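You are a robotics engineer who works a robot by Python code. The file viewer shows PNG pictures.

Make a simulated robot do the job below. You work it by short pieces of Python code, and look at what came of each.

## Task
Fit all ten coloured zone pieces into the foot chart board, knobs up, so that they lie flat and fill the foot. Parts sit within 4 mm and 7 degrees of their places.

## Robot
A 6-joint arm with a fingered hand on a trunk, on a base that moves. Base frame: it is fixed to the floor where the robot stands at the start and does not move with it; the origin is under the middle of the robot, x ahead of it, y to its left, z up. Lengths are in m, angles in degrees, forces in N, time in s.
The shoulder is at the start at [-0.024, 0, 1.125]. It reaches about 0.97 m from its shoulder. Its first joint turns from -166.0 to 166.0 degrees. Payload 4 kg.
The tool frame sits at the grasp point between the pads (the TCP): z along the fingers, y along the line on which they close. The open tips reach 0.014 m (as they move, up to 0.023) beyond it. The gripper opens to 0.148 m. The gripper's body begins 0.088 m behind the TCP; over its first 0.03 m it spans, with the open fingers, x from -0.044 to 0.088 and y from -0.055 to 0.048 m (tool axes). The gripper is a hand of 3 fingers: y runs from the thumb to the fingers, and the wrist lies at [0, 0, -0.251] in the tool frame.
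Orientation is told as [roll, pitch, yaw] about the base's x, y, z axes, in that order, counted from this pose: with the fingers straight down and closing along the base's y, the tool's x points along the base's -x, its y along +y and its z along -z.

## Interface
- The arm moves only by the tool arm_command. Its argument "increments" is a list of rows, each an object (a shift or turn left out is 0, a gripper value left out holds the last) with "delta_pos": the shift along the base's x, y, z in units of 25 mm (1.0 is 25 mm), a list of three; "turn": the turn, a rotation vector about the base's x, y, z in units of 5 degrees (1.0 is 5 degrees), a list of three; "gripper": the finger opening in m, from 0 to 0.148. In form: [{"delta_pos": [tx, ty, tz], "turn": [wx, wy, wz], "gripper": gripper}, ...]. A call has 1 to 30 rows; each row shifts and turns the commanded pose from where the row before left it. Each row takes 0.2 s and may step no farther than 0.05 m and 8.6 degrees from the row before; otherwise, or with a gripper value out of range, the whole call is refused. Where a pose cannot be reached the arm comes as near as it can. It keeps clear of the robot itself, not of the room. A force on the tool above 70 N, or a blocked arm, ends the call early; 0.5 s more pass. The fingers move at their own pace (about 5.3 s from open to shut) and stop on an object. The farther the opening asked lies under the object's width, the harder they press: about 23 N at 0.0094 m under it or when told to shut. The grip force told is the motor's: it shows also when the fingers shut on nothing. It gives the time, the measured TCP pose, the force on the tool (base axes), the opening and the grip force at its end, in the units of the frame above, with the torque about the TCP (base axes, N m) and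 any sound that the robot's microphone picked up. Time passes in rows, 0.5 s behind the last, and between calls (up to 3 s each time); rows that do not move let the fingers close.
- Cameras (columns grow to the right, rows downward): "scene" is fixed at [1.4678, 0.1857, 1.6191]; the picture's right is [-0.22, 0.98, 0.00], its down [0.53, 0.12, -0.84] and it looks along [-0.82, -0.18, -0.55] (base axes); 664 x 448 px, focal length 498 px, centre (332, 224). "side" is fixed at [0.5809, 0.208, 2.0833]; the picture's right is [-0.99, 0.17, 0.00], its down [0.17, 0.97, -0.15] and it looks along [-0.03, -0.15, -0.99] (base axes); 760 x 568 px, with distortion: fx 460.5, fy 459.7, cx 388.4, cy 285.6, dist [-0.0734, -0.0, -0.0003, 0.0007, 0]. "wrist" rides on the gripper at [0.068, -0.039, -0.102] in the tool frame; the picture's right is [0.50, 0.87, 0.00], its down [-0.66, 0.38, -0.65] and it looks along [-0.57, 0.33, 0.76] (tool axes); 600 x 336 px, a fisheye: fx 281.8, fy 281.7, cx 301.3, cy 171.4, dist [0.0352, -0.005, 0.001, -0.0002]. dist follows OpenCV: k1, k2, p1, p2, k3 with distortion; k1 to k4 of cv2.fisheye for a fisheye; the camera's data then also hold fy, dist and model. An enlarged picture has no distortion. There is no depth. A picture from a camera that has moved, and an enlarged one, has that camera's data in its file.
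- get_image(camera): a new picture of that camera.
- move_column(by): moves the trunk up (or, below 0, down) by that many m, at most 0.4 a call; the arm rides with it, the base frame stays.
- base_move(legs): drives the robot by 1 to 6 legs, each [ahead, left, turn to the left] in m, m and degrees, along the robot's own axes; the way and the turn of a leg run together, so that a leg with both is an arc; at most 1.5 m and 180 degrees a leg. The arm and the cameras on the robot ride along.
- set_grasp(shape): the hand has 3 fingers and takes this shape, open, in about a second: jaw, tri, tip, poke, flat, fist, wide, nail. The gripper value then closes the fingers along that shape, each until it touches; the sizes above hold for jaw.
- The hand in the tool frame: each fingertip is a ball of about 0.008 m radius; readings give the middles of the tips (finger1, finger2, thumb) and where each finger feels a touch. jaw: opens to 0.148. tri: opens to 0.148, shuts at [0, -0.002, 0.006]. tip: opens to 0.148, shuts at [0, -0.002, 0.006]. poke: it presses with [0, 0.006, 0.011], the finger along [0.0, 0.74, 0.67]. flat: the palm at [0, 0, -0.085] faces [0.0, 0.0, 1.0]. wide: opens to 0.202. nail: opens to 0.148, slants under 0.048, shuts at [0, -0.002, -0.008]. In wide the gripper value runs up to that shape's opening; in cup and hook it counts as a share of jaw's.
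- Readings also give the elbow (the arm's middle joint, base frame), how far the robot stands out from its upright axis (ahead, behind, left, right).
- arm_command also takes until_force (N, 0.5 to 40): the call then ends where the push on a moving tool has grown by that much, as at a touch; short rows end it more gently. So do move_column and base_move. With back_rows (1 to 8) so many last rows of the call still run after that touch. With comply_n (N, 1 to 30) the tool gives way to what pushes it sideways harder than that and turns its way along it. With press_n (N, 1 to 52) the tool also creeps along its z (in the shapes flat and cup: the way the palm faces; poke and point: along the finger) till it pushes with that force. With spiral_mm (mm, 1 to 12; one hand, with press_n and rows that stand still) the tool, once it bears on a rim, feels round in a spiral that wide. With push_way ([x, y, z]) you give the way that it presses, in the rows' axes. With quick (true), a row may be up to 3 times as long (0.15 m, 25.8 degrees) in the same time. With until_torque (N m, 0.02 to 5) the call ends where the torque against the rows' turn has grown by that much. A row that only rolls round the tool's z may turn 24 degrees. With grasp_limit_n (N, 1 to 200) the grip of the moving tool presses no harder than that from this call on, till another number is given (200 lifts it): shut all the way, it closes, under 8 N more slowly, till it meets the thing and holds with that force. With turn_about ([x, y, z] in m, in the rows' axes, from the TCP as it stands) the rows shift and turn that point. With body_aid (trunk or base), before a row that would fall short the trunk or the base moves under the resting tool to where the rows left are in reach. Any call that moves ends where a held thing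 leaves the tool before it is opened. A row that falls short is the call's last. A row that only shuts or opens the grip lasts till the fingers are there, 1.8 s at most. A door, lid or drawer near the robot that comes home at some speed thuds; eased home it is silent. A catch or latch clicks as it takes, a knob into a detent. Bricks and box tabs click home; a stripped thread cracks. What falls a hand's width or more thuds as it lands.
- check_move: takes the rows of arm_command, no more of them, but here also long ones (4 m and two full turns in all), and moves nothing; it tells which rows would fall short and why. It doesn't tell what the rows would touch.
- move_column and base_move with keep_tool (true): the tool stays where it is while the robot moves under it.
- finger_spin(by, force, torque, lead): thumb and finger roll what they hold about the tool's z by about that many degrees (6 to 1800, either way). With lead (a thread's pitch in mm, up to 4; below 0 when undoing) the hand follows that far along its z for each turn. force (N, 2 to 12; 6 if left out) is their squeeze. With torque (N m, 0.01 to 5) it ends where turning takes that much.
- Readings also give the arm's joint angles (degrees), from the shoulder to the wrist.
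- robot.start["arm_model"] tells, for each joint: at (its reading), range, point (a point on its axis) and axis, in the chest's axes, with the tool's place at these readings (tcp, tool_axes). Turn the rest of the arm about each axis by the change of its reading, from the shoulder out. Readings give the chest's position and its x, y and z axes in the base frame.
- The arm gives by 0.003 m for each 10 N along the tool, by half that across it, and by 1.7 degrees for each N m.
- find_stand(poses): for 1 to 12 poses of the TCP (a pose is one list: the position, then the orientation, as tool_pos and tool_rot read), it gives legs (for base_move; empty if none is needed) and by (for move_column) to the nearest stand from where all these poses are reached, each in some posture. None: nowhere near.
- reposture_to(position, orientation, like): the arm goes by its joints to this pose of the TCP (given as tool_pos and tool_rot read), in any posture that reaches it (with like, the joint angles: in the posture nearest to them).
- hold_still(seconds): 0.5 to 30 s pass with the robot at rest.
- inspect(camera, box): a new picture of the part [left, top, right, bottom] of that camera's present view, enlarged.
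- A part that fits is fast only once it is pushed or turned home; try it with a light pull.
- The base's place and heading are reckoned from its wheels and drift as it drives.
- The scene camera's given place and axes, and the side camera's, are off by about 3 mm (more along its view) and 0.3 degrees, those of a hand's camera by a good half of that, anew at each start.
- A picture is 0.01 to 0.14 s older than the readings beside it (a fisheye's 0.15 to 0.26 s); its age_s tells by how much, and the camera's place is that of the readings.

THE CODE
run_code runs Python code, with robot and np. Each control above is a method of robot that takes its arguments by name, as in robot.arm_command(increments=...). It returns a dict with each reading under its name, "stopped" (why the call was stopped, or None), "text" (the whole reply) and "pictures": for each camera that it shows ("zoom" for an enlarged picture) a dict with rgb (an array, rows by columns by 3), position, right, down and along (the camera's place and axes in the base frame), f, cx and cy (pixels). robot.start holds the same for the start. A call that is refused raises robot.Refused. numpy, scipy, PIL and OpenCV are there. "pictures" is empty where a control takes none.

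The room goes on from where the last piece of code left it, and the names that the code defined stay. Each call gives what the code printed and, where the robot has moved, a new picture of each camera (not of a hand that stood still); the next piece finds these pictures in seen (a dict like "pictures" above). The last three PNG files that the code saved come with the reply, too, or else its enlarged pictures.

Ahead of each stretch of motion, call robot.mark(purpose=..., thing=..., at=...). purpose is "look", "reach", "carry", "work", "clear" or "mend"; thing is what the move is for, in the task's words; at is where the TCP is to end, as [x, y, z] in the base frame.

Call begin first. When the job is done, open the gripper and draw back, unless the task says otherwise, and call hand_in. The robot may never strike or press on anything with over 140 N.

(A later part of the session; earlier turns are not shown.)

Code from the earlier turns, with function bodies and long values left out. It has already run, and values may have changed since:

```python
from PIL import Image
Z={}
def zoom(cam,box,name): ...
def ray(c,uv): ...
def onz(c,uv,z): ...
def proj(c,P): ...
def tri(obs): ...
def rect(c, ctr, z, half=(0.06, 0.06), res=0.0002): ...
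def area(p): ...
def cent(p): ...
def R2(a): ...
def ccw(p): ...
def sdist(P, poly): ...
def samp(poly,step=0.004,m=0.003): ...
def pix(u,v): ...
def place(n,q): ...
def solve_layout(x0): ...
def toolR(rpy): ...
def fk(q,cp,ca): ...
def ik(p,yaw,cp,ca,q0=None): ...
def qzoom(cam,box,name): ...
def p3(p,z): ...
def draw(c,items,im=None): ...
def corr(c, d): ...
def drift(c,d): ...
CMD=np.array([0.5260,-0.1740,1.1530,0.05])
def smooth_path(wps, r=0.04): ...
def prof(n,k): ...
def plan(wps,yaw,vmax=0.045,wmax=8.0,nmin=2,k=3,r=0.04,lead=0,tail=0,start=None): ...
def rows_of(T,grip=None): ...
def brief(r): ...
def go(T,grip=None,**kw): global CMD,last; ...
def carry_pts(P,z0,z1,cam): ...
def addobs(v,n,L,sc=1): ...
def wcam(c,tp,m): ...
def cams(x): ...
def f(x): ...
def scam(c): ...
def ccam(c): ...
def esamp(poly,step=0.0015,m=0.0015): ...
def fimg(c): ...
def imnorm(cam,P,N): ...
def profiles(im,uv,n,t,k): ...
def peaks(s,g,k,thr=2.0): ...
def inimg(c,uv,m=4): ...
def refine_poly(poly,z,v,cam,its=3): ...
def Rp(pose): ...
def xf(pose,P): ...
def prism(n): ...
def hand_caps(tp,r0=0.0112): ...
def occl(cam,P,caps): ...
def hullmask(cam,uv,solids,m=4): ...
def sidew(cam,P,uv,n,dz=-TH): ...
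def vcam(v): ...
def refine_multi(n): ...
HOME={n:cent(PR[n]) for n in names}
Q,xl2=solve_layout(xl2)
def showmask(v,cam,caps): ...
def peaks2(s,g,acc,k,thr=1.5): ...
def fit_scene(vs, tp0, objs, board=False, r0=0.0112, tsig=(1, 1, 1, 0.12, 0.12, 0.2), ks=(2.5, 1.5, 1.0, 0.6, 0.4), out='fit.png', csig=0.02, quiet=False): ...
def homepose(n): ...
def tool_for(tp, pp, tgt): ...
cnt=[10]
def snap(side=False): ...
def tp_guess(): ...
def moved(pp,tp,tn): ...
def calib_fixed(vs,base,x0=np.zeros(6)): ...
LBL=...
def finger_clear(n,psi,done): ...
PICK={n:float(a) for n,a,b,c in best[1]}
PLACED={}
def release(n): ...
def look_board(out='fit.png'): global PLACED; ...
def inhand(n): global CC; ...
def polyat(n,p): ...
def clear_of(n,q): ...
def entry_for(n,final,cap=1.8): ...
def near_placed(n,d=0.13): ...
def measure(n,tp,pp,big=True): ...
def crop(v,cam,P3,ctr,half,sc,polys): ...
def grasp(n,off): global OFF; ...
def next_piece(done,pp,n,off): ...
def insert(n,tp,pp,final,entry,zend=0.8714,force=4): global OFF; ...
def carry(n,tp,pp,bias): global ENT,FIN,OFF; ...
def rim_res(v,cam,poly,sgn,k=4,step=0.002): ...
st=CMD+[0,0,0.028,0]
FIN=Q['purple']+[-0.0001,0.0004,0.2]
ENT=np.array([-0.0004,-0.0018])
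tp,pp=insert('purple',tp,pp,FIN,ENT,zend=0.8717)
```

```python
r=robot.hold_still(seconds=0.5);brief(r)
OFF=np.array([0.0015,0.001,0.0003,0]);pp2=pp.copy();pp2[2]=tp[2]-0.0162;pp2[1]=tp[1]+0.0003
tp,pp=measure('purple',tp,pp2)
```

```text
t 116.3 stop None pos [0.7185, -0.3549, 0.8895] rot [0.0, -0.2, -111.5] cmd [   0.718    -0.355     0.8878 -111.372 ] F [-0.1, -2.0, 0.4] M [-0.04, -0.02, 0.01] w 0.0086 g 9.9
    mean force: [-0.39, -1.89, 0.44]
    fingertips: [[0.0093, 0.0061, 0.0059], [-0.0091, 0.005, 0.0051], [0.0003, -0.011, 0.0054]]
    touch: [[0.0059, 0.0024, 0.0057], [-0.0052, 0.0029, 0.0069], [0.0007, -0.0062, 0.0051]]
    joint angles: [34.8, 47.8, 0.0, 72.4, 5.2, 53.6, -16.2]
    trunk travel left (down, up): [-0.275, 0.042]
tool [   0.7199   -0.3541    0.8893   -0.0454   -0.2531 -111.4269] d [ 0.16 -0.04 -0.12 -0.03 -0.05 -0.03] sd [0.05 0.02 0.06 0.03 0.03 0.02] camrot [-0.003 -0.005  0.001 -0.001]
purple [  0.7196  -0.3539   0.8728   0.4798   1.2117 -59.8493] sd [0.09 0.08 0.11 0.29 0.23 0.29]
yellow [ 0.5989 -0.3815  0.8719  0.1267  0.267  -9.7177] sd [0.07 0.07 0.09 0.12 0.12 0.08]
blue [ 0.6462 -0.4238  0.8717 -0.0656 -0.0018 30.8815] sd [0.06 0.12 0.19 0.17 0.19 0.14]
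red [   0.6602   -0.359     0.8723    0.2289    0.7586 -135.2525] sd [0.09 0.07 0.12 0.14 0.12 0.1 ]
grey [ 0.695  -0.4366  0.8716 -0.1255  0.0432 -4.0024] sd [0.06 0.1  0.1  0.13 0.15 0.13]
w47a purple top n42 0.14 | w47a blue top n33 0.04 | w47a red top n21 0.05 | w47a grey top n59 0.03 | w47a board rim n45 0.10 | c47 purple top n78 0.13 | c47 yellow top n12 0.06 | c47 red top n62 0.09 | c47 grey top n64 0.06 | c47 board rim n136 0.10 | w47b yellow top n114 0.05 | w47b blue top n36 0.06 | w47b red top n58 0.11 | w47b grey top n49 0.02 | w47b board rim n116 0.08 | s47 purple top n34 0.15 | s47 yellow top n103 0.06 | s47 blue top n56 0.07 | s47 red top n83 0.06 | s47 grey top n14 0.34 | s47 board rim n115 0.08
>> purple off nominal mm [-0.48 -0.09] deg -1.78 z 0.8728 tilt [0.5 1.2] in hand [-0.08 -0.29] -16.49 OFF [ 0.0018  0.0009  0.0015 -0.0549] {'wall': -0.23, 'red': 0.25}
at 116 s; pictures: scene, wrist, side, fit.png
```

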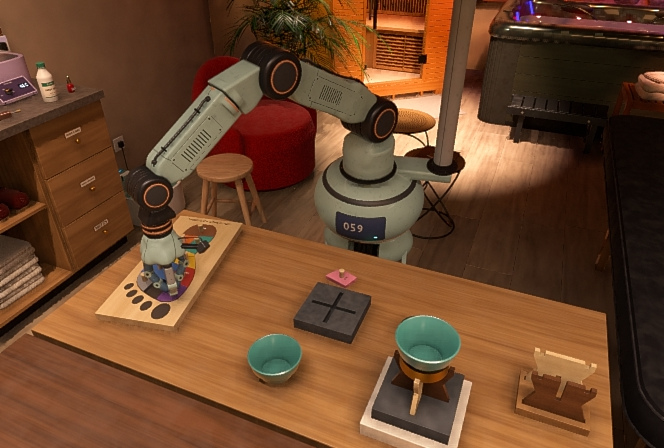

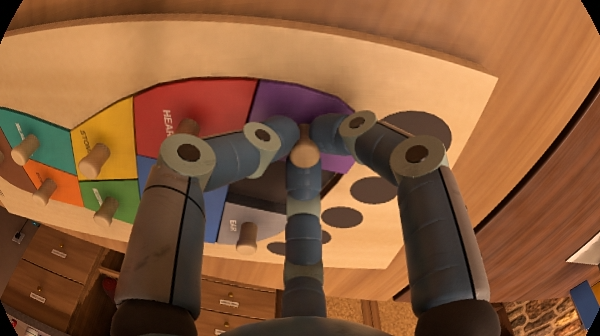

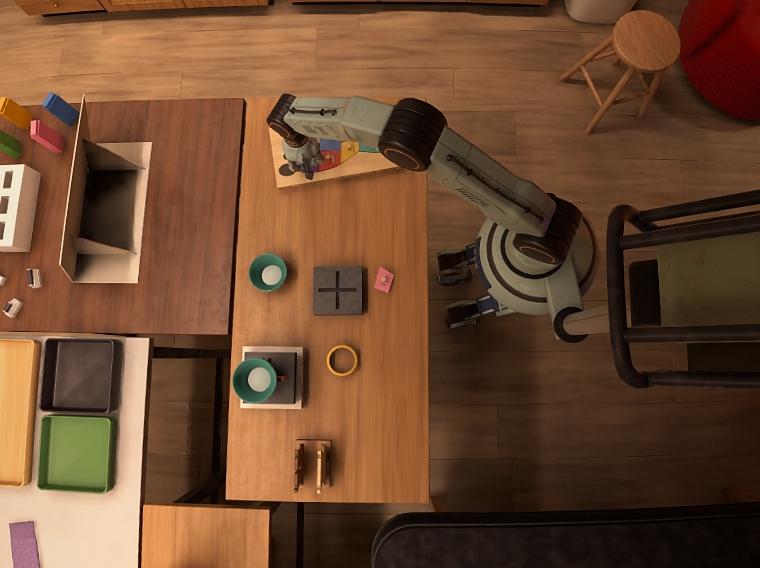

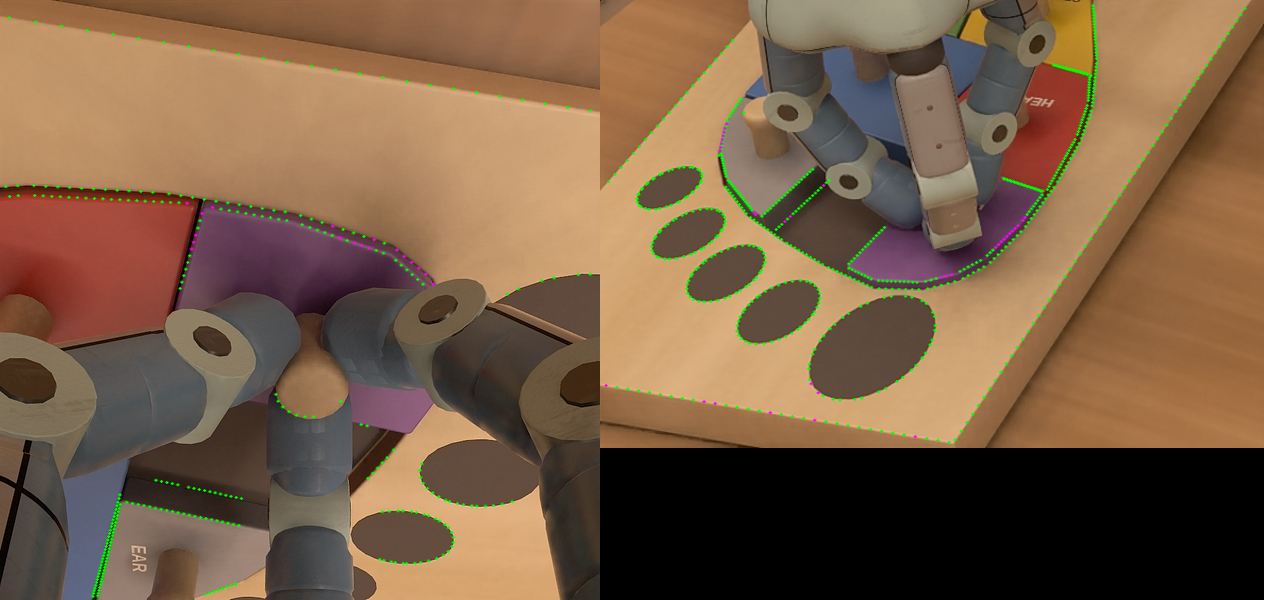

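```python
pp[5]=-59.0
tp,pp=next_piece('purple',pp,'pink',[0.0,-0.0004,0.0001,0.0])
```

```text
t 118.2 stop None pos [0.7173, -0.3539, 0.9165] rot [0.0, -0.2, -111.5] cmd [   0.718    -0.355     0.9158 -111.372 ] F [0.0, -0.4, 0.7] M [-0.02, -0.02, -0.02] w 0.0251 g 0.0
    fingertips: [[0.0171, 0.0105, 0.0059], [-0.0185, 0.01, 0.006], [0.0002, -0.0209, 0.0065]]
    joint angles: [35.0, 45.4, 0.0, 72.2, 5.1, 56.2, -16.1]
    joints allow a turn about the tool's z of: [180.0, -150.0]
    trunk travel left (down, up): [-0.275, 0.042]
t 122.9 stop None pos [0.5649, 0.0041, 0.8777] rot [0.2, 0.0, -96.9] cmd [  0.5658   0.0037   0.8767 -97.    ] F [-0.6, 0.8, 0.0] M [-0.02, 0.01, 0.0] w 0.0084 g 10.1
    mean force: [-0.33, -0.06, -0.01]
    fingertips: [[0.0103, 0.005, 0.0053], [-0.01, 0.0046, 0.0045], [0.0005, -0.0114, 0.0052]]
    touch: [[0.0064, 0.0033, 0.005], [-0.0048, 0.0029, 0.0045], [0.0001, -0.0053, 0.0047]]
    joint angles: [-0.6, 20.0, 0.0, 132.1, -0.3, 20.1, 7.9]
    joints allow a turn about the tool's z of: [160.0, -180.0]
    trunk travel left (down, up): [-0.275, 0.042]
brown   off mm [-0.71 -0.24] deg 0.05 z 0.8714 tilt [0.2 0.1]
orange  off mm [-0.44 -0.32] deg -0.15 z 0.8717 tilt [ 0.  -0.1]
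teal    off mm [-0.04 -0.51] deg -0.49 z 0.8716 tilt [0.3 0.5]
green   off mm [-0.91 -0.12] deg -0.59 z 0.8720 tilt [-0.3  0.6]
yellow  off mm [0.   0.22] deg -0.93 z 0.8718 tilt [0.1 0.3]
blue    off mm [-1.08 -0.44] deg -0.51 z 0.8717 tilt [-0.1 -0. ]
red     off mm [-0.09 -0.35] deg 0.07 z 0.8722 tilt [0.2 0.8]
grey    off mm [-1.11 -0.25] deg 0.48 z 0.8717 tilt [-0.2  0.1]
purple  off mm [-0.01  0.22] deg -0.20 z 0.8717 tilt [0.4 0.4]
tool [  0.5651   0.0037   0.8773  -0.0422  -0.0354 -97.    ] d [-0.66  0.44  0.48 -0.04  0.01  0.  ] sd [0.84 0.43 0.7  0.15 0.14 0.18] camrot [-0.006 -0.003  0.    -0.   ]
pink [ 0.5656  0.0035  0.8602  0.419  -0.9793  0.6065] sd [0.83 0.42 0.68 0.2  0.28 0.2 ]
w49a pink top n48 0.03 | c49 pink top n78 0.08
in hand [0.18 0.5 ] dz -17.04 off [-0.0007  0.      0.0006  0.    ]
at 123 s; pictures: scene, wrist, side, fb.png, fit.png
```

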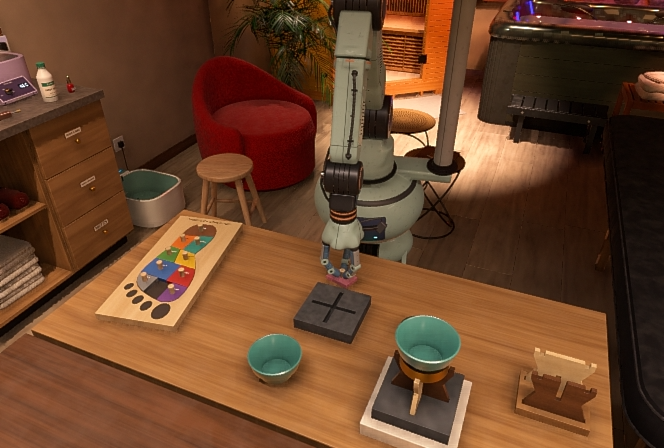

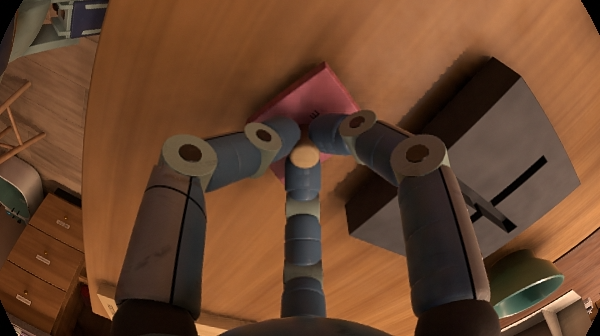

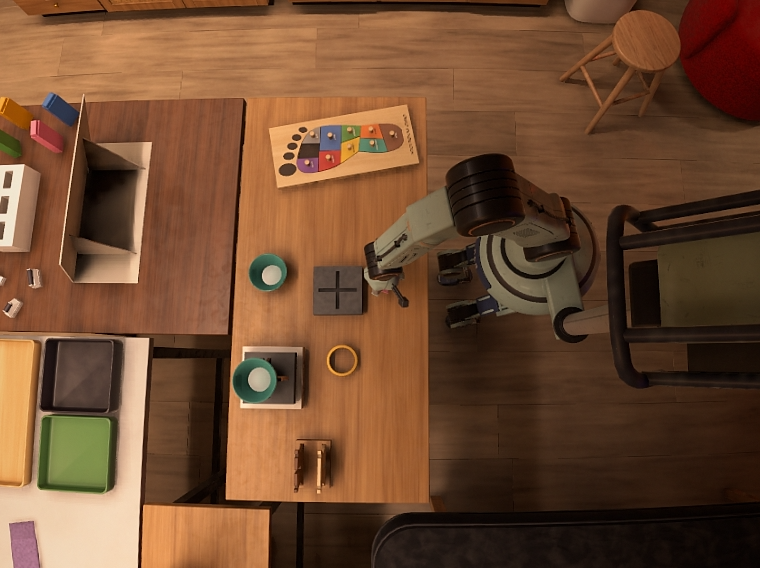

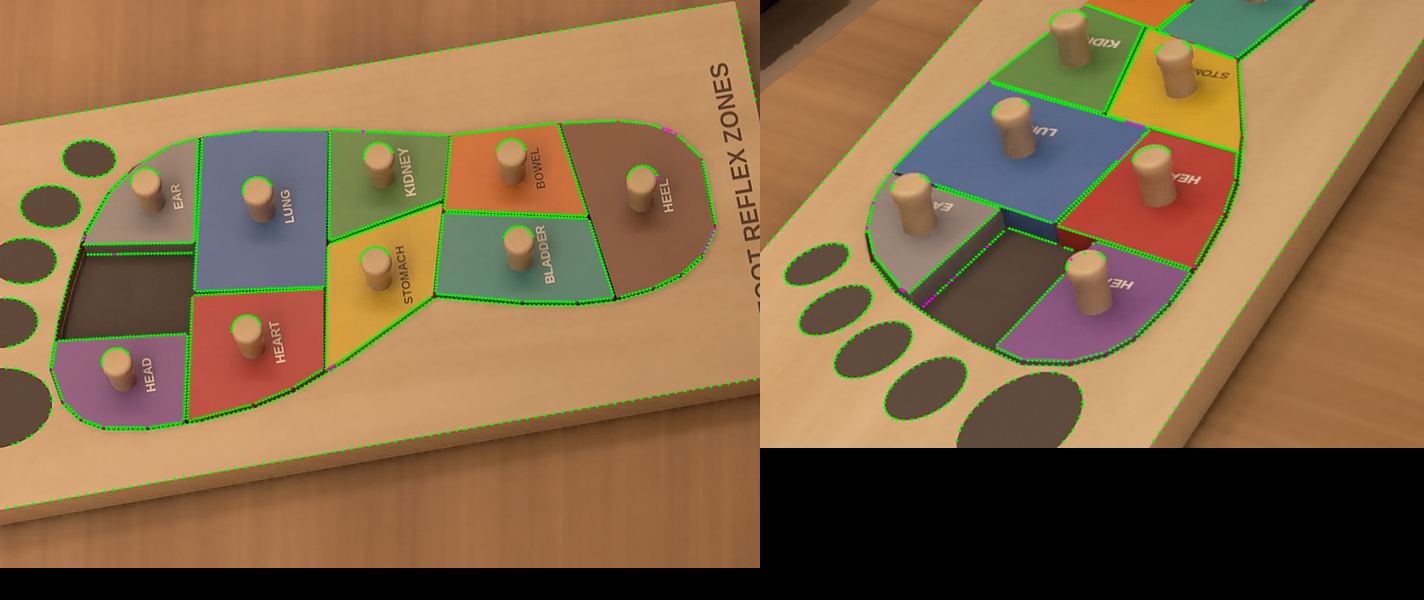

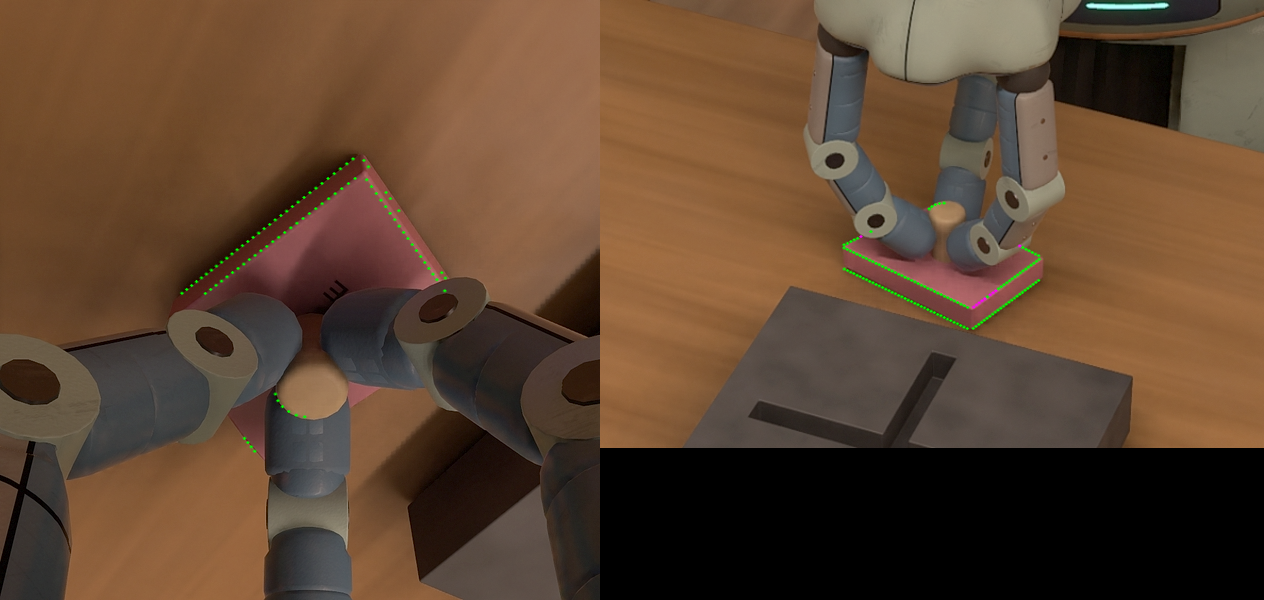

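```python
OFFB=np.array([0.0013,0.0007,0.0,0.0]);ZC=0.955
tp,pp=carry('pink',tp,pp,[-0.3,0.1,0])
```

```text
final {'wall': 0.8, 'blue': 1.64, 'red': 0.92, 'grey': 1.41, 'purple': 1.29} entry [0.   0.25] {'wall': 0.87, 'blue': 1.59, 'red': 0.87, 'grey': 1.65, 'purple': 1.05}
t 127.8 stop None pos [0.7095, -0.397, 0.904] rot [-0.1, 0.1, 11.6] cmd [ 0.711  -0.3961  0.904  11.5369] F [0.8, -0.6, 0.6] M [0.02, 0.01, 0.02] w 0.0084 g 10.3
    mean force: [0.13, -0.29, -0.39]
    fingertips: [[0.0096, 0.0055, 0.0053], [-0.0102, 0.0047, 0.0055], [0.0005, -0.0114, 0.0052]]
    touch: [[0.0056, 0.0039, 0.0059], [-0.0047, 0.0033, 0.0048], [-0.0002, -0.0047, 0.0045]]
    joint angles: [38.4, 49.7, 0.0, 66.3, 5.5, 58.2, -142.6]
    joints allow a turn about the tool's z of: [310.0, -30.0]
    trunk travel left (down, up): [-0.275, 0.042]
tool [ 0.7124 -0.3943  0.9038  0.1397 -0.1502 11.596 ] d [ 0.   -0.04 -0.03  0.04 -0.02  0.01] sd [0.04 0.04 0.04 0.04 0.03 0.02] camrot [-0.007 -0.004  0.005  0.002]
pink [  0.7118  -0.3939   0.8873   0.3857   0.5355 108.3931] sd [0.05 0.05 0.07 0.22 0.17 0.11]
green [ 0.5896 -0.4306  0.8721 -0.2018  0.5618 85.3857] sd [0.07 0.09 0.13 0.16 0.17 0.15]
yellow [ 0.599  -0.3815  0.872   0.1323  0.3654 -9.7789] sd [0.05 0.06 0.06 0.12 0.13 0.08]
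blue [ 0.6461 -0.4236  0.872  -0.2048  0.1575 31.0547] sd [0.06 0.04 0.07 0.1  0.13 0.09]
red [   0.6604   -0.3592    0.8719    0.1725    0.2516 -134.9116] sd [0.05 0.03 0.05 0.09 0.1  0.07]
grey [ 0.6951 -0.4364  0.8717 -0.1106  0.2336 -3.8968] sd [0.06 0.04 0.11 0.18 0.16 0.08]
purple [  0.7201  -0.3536   0.8717   0.3456   0.4318 -58.3401] sd [0.06 0.06 0.07 0.12 0.1  0.15]
w50a pink top n48 0.06 | w50a blue top n57 0.12 | w50a red top n30 0.04 | w50a grey top n81 0.04 | w50a board rim n26 0.09 | c50 pink top n85 0.18 | c50 green top n35 0.06 | c50 yellow top n75 0.05 | c50 blue top n50 0.16 | c50 red top n122 0.08 | c50 grey top n40 0.19 | c50 purple top n106 0.05 | c50 board rim n146 0.10 | w50b grey top n49 0.05 | w50b board rim n37 0.14 | w50c yellow top n68 0.08 | w50c blue top n53 0.05 | w50c red top n81 0.08 | s50 pink top n47 0.36 | s50 green top n91 0.08 | s50 yellow top n114 0.07 | s50 blue top n74 0.06 | s50 red top n107 0.05 | s50 purple top n111 0.09 | s50 board rim n111 0.10
>> pink off nominal mm [-0.8   1.28] deg -0.75 z 0.8873 tilt [0.4 0.5] in hand [-0.5   0.56] -16.48 OFF [ 0.0014  0.0018 -0.0003  0.0591] {'wall': 1.29, 'blue': 0.77, 'red': 0.2, 'grey': 2.21, 'purple': 0.04}
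at 128 s; pictures: scene, wrist, side, fit.png
```

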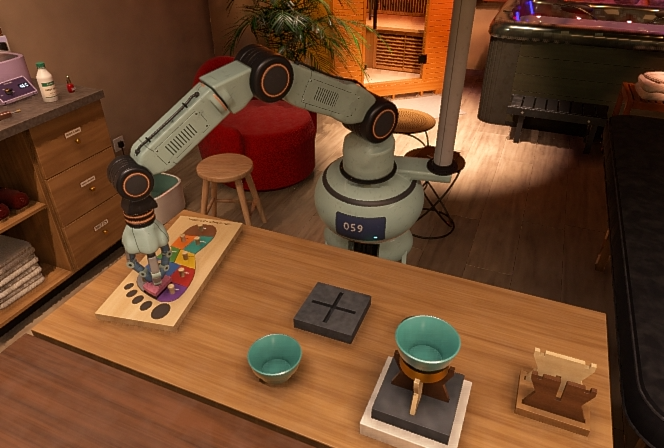

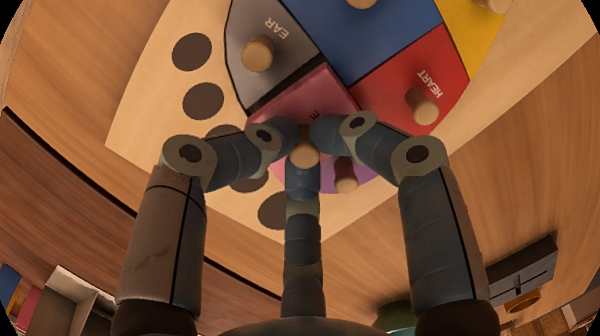

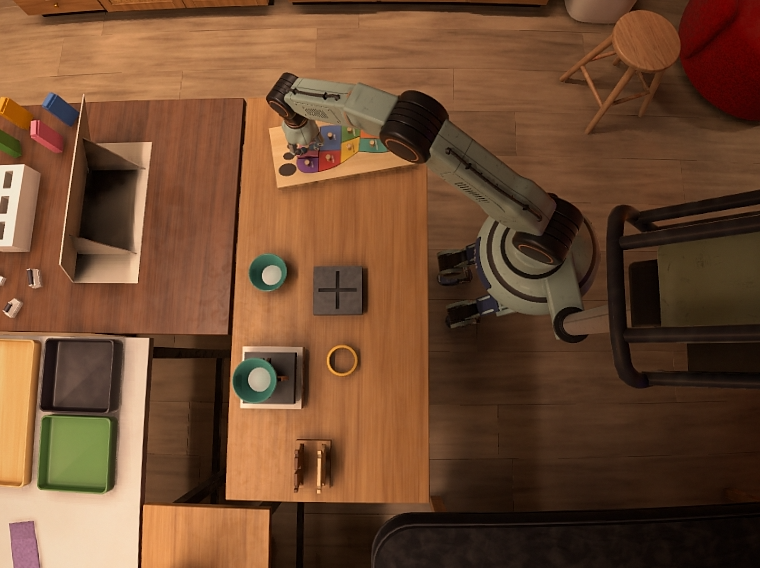

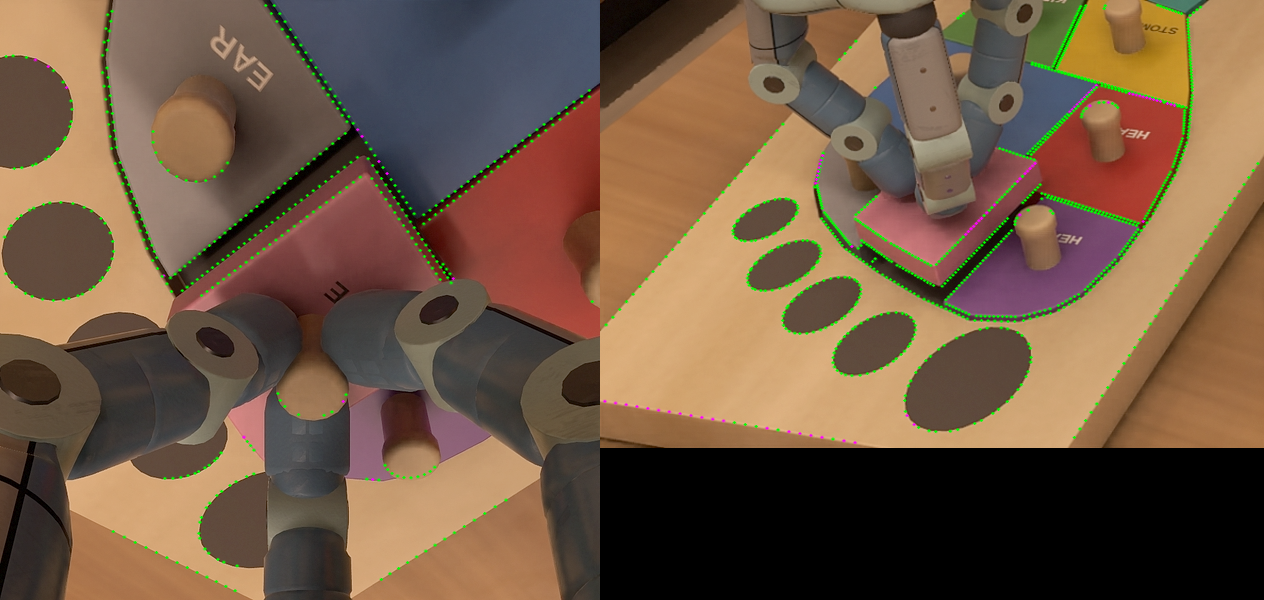

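```python
FIN=Q['pink']+[-0.0003,0.0001,-0.15];print(clear_of('pink',FIN))
OFF=tp[[0,1,2,5]]-CMD
g=tool_for(tp,pp,np.r_[FIN[:2],0.8713,FIN[2]])-OFF
T=np.array([CMD]+[g+[0,0,dz,0] for dz in(0.0140,0.0115,0.0080,0.0040,0.0007,0,0)])
robot.mark(purpose='carry',thing=LBL['pink'],at=[float(a) for a in g[:3]])
r=go(T,until_force=4)
tp,pp=measure('pink',tp,pp)
```

```text
{'wall': 0.74, 'blue': 1.64, 'red': 0.92, 'grey': 1.35, 'purple': 1.38}
t 129.4 stop None pos [0.7103, -0.3969, 0.8881] rot [-0.1, -0.1, 12.1] cmd [ 0.7116 -0.3974  0.888  12.1371] F [-0.5, -0.5, 0.3] M [0.01, 0.0, -0.05] w 0.0084 g 10.2
    fingertips: [[0.0096, 0.0055, 0.0053], [-0.0102, 0.0047, 0.0055], [0.0005, -0.0114, 0.0052]]
    touch: [[0.0055, 0.0041, 0.0046], [-0.0052, 0.0038, 0.0055], [0.0003, -0.0049, 0.0054]]
    joint angles: [38.4, 51.2, 0.0, 66.0, 5.6, 56.9, -143.2]
    joints allow a turn about the tool's z of: [310.0, -30.0]
    trunk travel left (down, up): [-0.275, 0.042]
tool [ 0.7131 -0.3957  0.8885  0.1159 -0.1738 12.0796] d [ 0.01 -0.03 -0.04  0.04 -0.03 -0.01] sd [0.04 0.03 0.04 0.04 0.03 0.02] camrot [-0.007 -0.004  0.006 -0.   ]
pink [  0.7126  -0.3952   0.8718   0.1718   0.437  108.8977] sd [0.05 0.05 0.06 0.23 0.18 0.11]
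green [ 0.5896 -0.4307  0.8721 -0.2526  0.5673 85.5002] sd [0.07 0.09 0.14 0.18 0.18 0.16]
yellow [ 0.599  -0.3815  0.872   0.1739  0.3668 -9.7786] sd [0.05 0.06 0.06 0.11 0.12 0.07]
blue [ 0.6462 -0.4236  0.8719 -0.0847  0.232  31.0016] sd [0.05 0.04 0.07 0.1  0.11 0.08]
red [   0.6604   -0.3592    0.8719    0.1601    0.2201 -134.9282] sd [0.05 0.03 0.05 0.09 0.09 0.07]
grey [ 0.695  -0.4364  0.8718 -0.1033  0.2227 -3.8841] sd [0.05 0.04 0.1  0.18 0.16 0.09]
purple [  0.7201  -0.3536   0.8716   0.3791   0.427  -58.3117] sd [0.05 0.05 0.06 0.12 0.1  0.15]
w51a pink top n48 0.04 | w51a blue top n55 0.06 | w51a red top n25 0.06 | w51a grey top n79 0.03 | w51a board rim n23 0.07 | c51 pink top n75 0.10 | c51 green top n27 0.08 | c51 yellow top n75 0.04 | c51 blue top n62 0.12 | c51 red top n141 0.11 | c51 grey top n35 0.22 | c51 purple top n106 0.05 | c51 board rim n140 0.11 | w51b grey top n45 0.04 | w51b board rim n33 0.19 | w51c yellow top n69 0.07 | w51c blue top n57 0.03 | w51c red top n82 0.07 | s51 pink top n48 0.11 | s51 green top n85 0.06 | s51 yellow top n114 0.08 | s51 blue top n63 0.06 | s51 red top n118 0.05 | s51 purple top n111 0.11 | s51 board rim n106 0.10
>> pink off nominal mm [-0.03 -0.06] deg -0.25 z 0.8718 tilt [0.2 0.4] in hand [-0.46  0.6 ] -16.69 OFF [ 0.0015  0.0017  0.0005 -0.0575] {'wall': 0.39, 'blue': 1.93, 'red': 1.21, 'grey': 1.2, 'purple': 1.51}
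at 129 s; pictures: scene, wrist, side, fit.png
```

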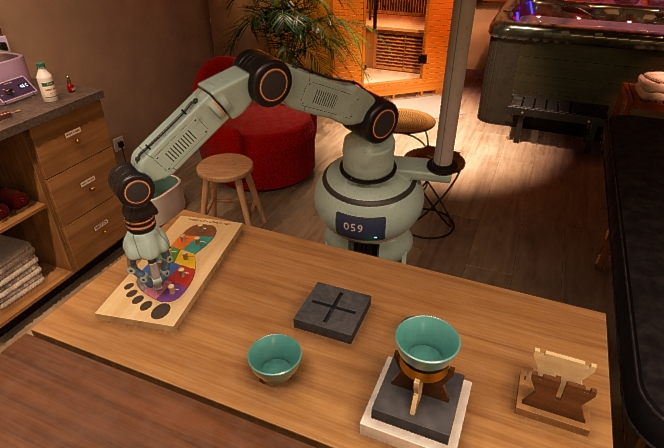

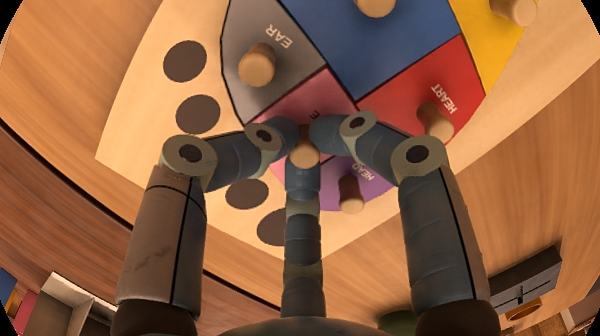

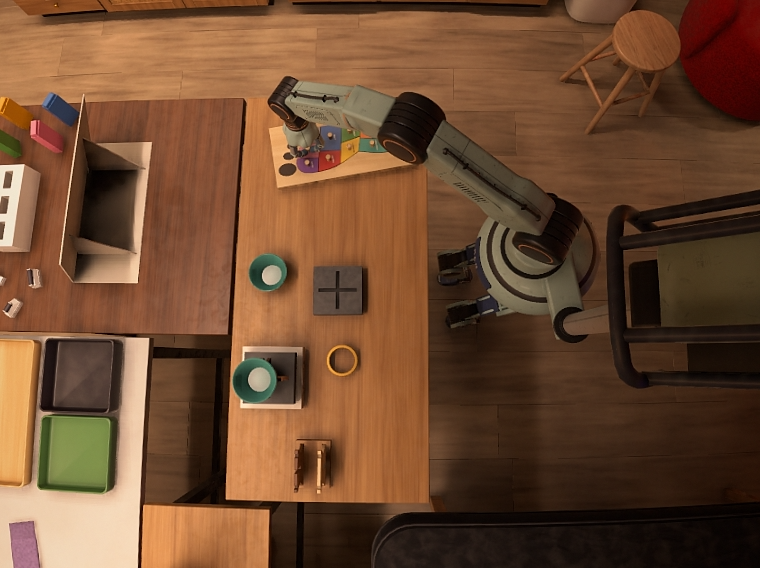

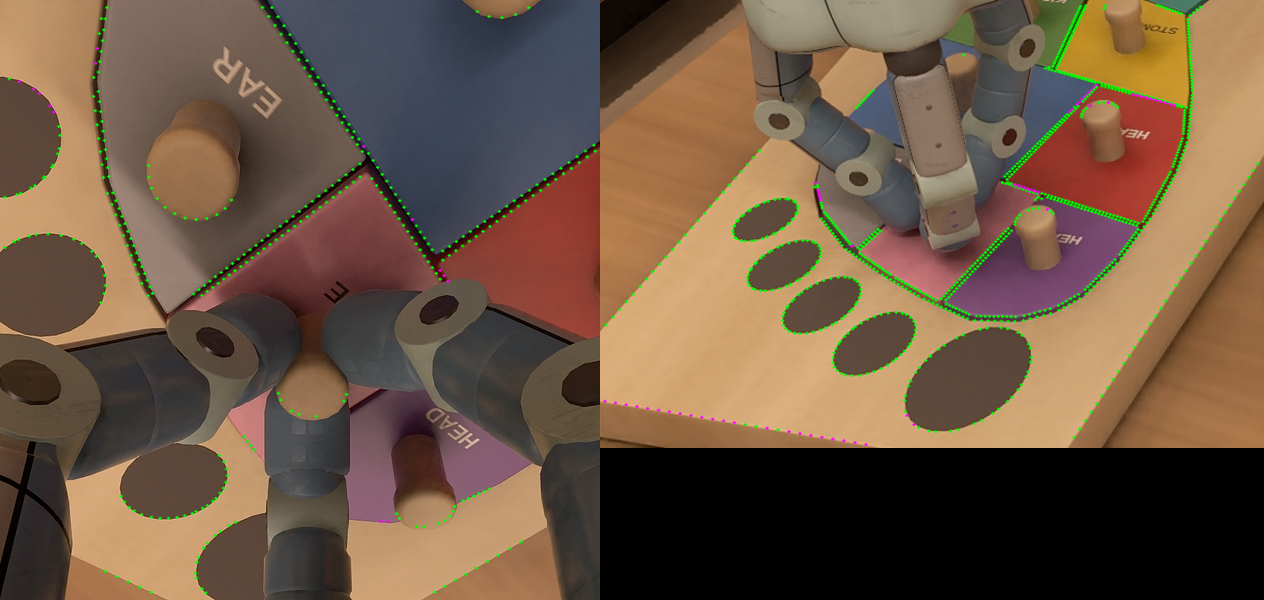

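```python
PLACED['pink']=np.r_[pp[:2],0.872,0,0,pp[5]]
end=[0.53,-0.08,1.08]
T=plan([[*CMD[:2],0.99],end],CMD[3],k=5,r=0.05,nmin=18);T=np.vstack([T[0],T])
j=int(np.argmax(T[:,2]>0.95))
robot.mark(purpose='clear',thing=LBL['pink'],at=end)
r=go(T,{0:0.024,j:0.10})
look_board(None)
i=cnt[0];qzoom('scene',[85,205,265,335],'cend')
Image.fromarray(np.hstack([Z['s%d'%i]['rgb'],np.pad(Z['cend']['rgb'],((0,120),(0,0),(0,0)))])).save('end.png')
Image.fromarray(np.hstack([Z['c%dL'%i]['rgb'],Z['c%dR'%i]['rgb']])).save('end2.png')
```

```text
t 134.2 stop None pos [0.5283, -0.0817, 1.0796] rot [-0.1, -0.2, 12.1] cmd [ 0.53   -0.08    1.08   12.1371] F [0.1, -0.8, -0.3] M [0.03, 0.03, 0.06] w 0.0979 g 0.1
    fingertips: [[0.0502, 0.0287, 0.0055], [-0.05, 0.0288, 0.0059], [-0.0008, -0.0577, 0.0064]]
    joint angles: [15.0, -8.3, 0.0, 126.3, 2.3, 54.5, -118.2]
    joints allow a turn about the tool's z of: [290.0, -50.0]
    trunk travel left (down, up): [-0.275, 0.042]
brown   off mm [-0.87 -0.13] deg -0.28 z 0.8714 tilt [ 0.2 -0. ]
orange  off mm [-0.47 -0.34] deg -0.14 z 0.8717 tilt [ 0.  -0.1]
teal    off mm [-0.07 -0.53] deg -0.59 z 0.8716 tilt [0.3 0.5]
green   off mm [-0.93 -0.13] deg -0.59 z 0.8719 tilt [-0.3  0.6]
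yellow  off mm [-0.03  0.2 ] deg -0.94 z 0.8718 tilt [0.1 0.3]
blue    off mm [-1.1  -0.46] deg -0.54 z 0.8717 tilt [-0.1 -0. ]
red     off mm [-0.13 -0.37] deg 0.06 z 0.8722 tilt [0.2 0.7]
grey    off mm [-1.11 -0.24] deg 0.49 z 0.8717 tilt [-0.   0.1]
purple  off mm [-0.04  0.2 ] deg -0.19 z 0.8717 tilt [0.4 0.4]
pink    off mm [-0.06  0.04] deg 0.15 z 0.8717 tilt [-0.   0.3]
at 134 s; pictures: scene, wrist, side, end.png, end2.png
```

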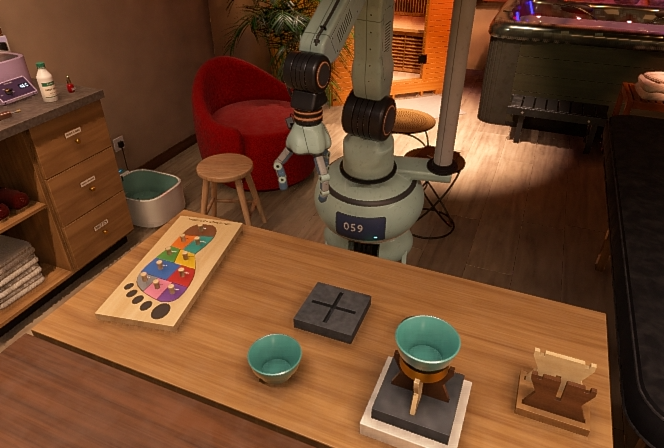

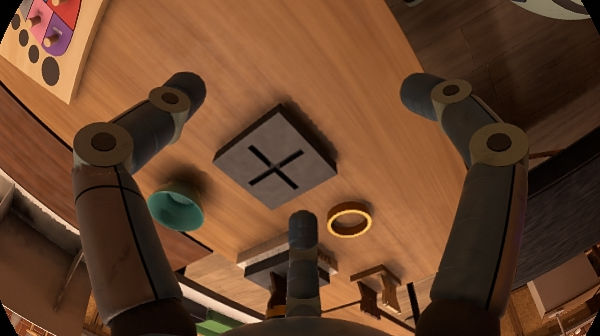

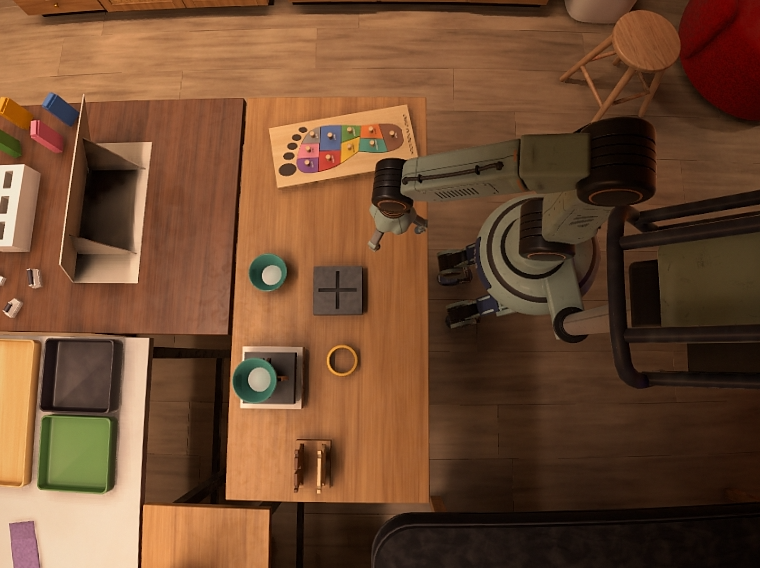

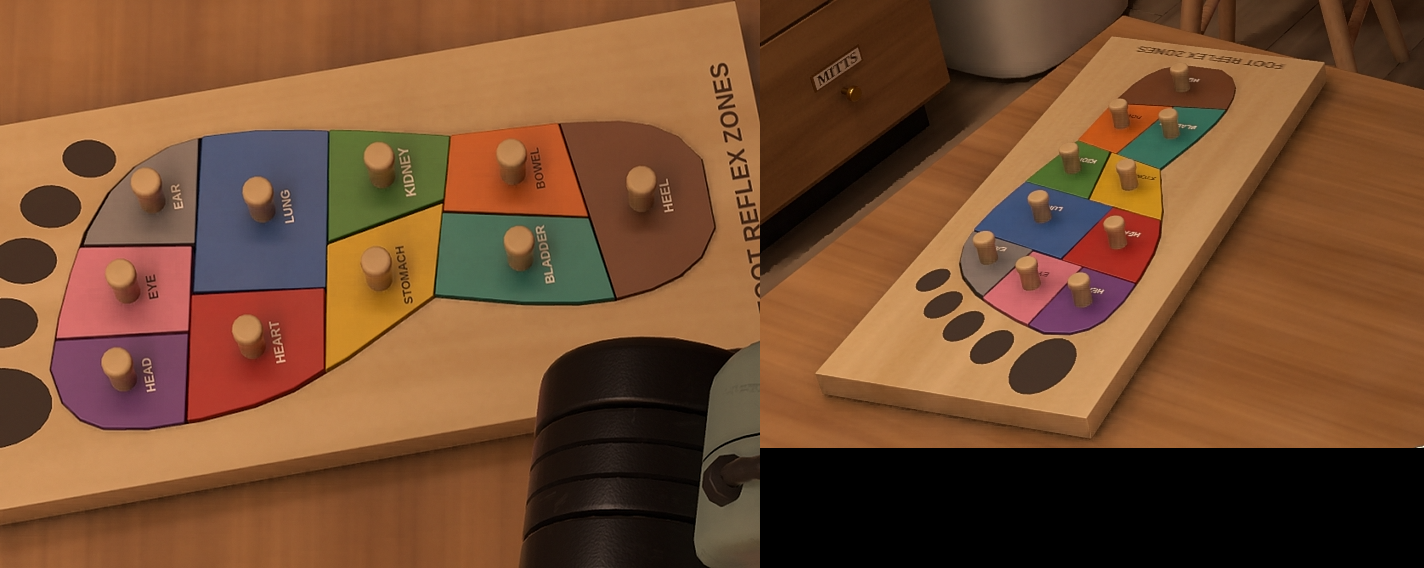

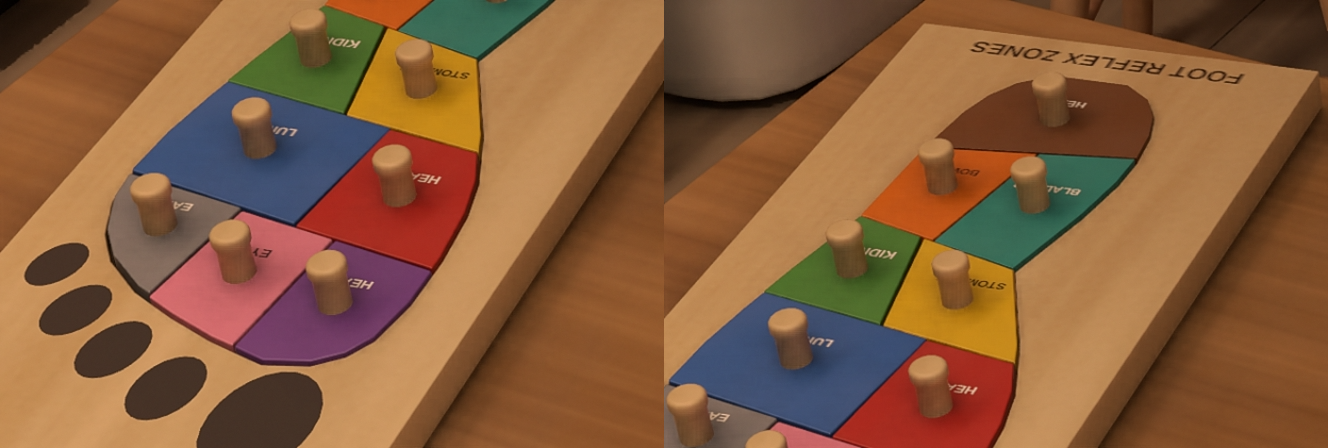

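Request:
hand_in()

```text
Handed in.
```

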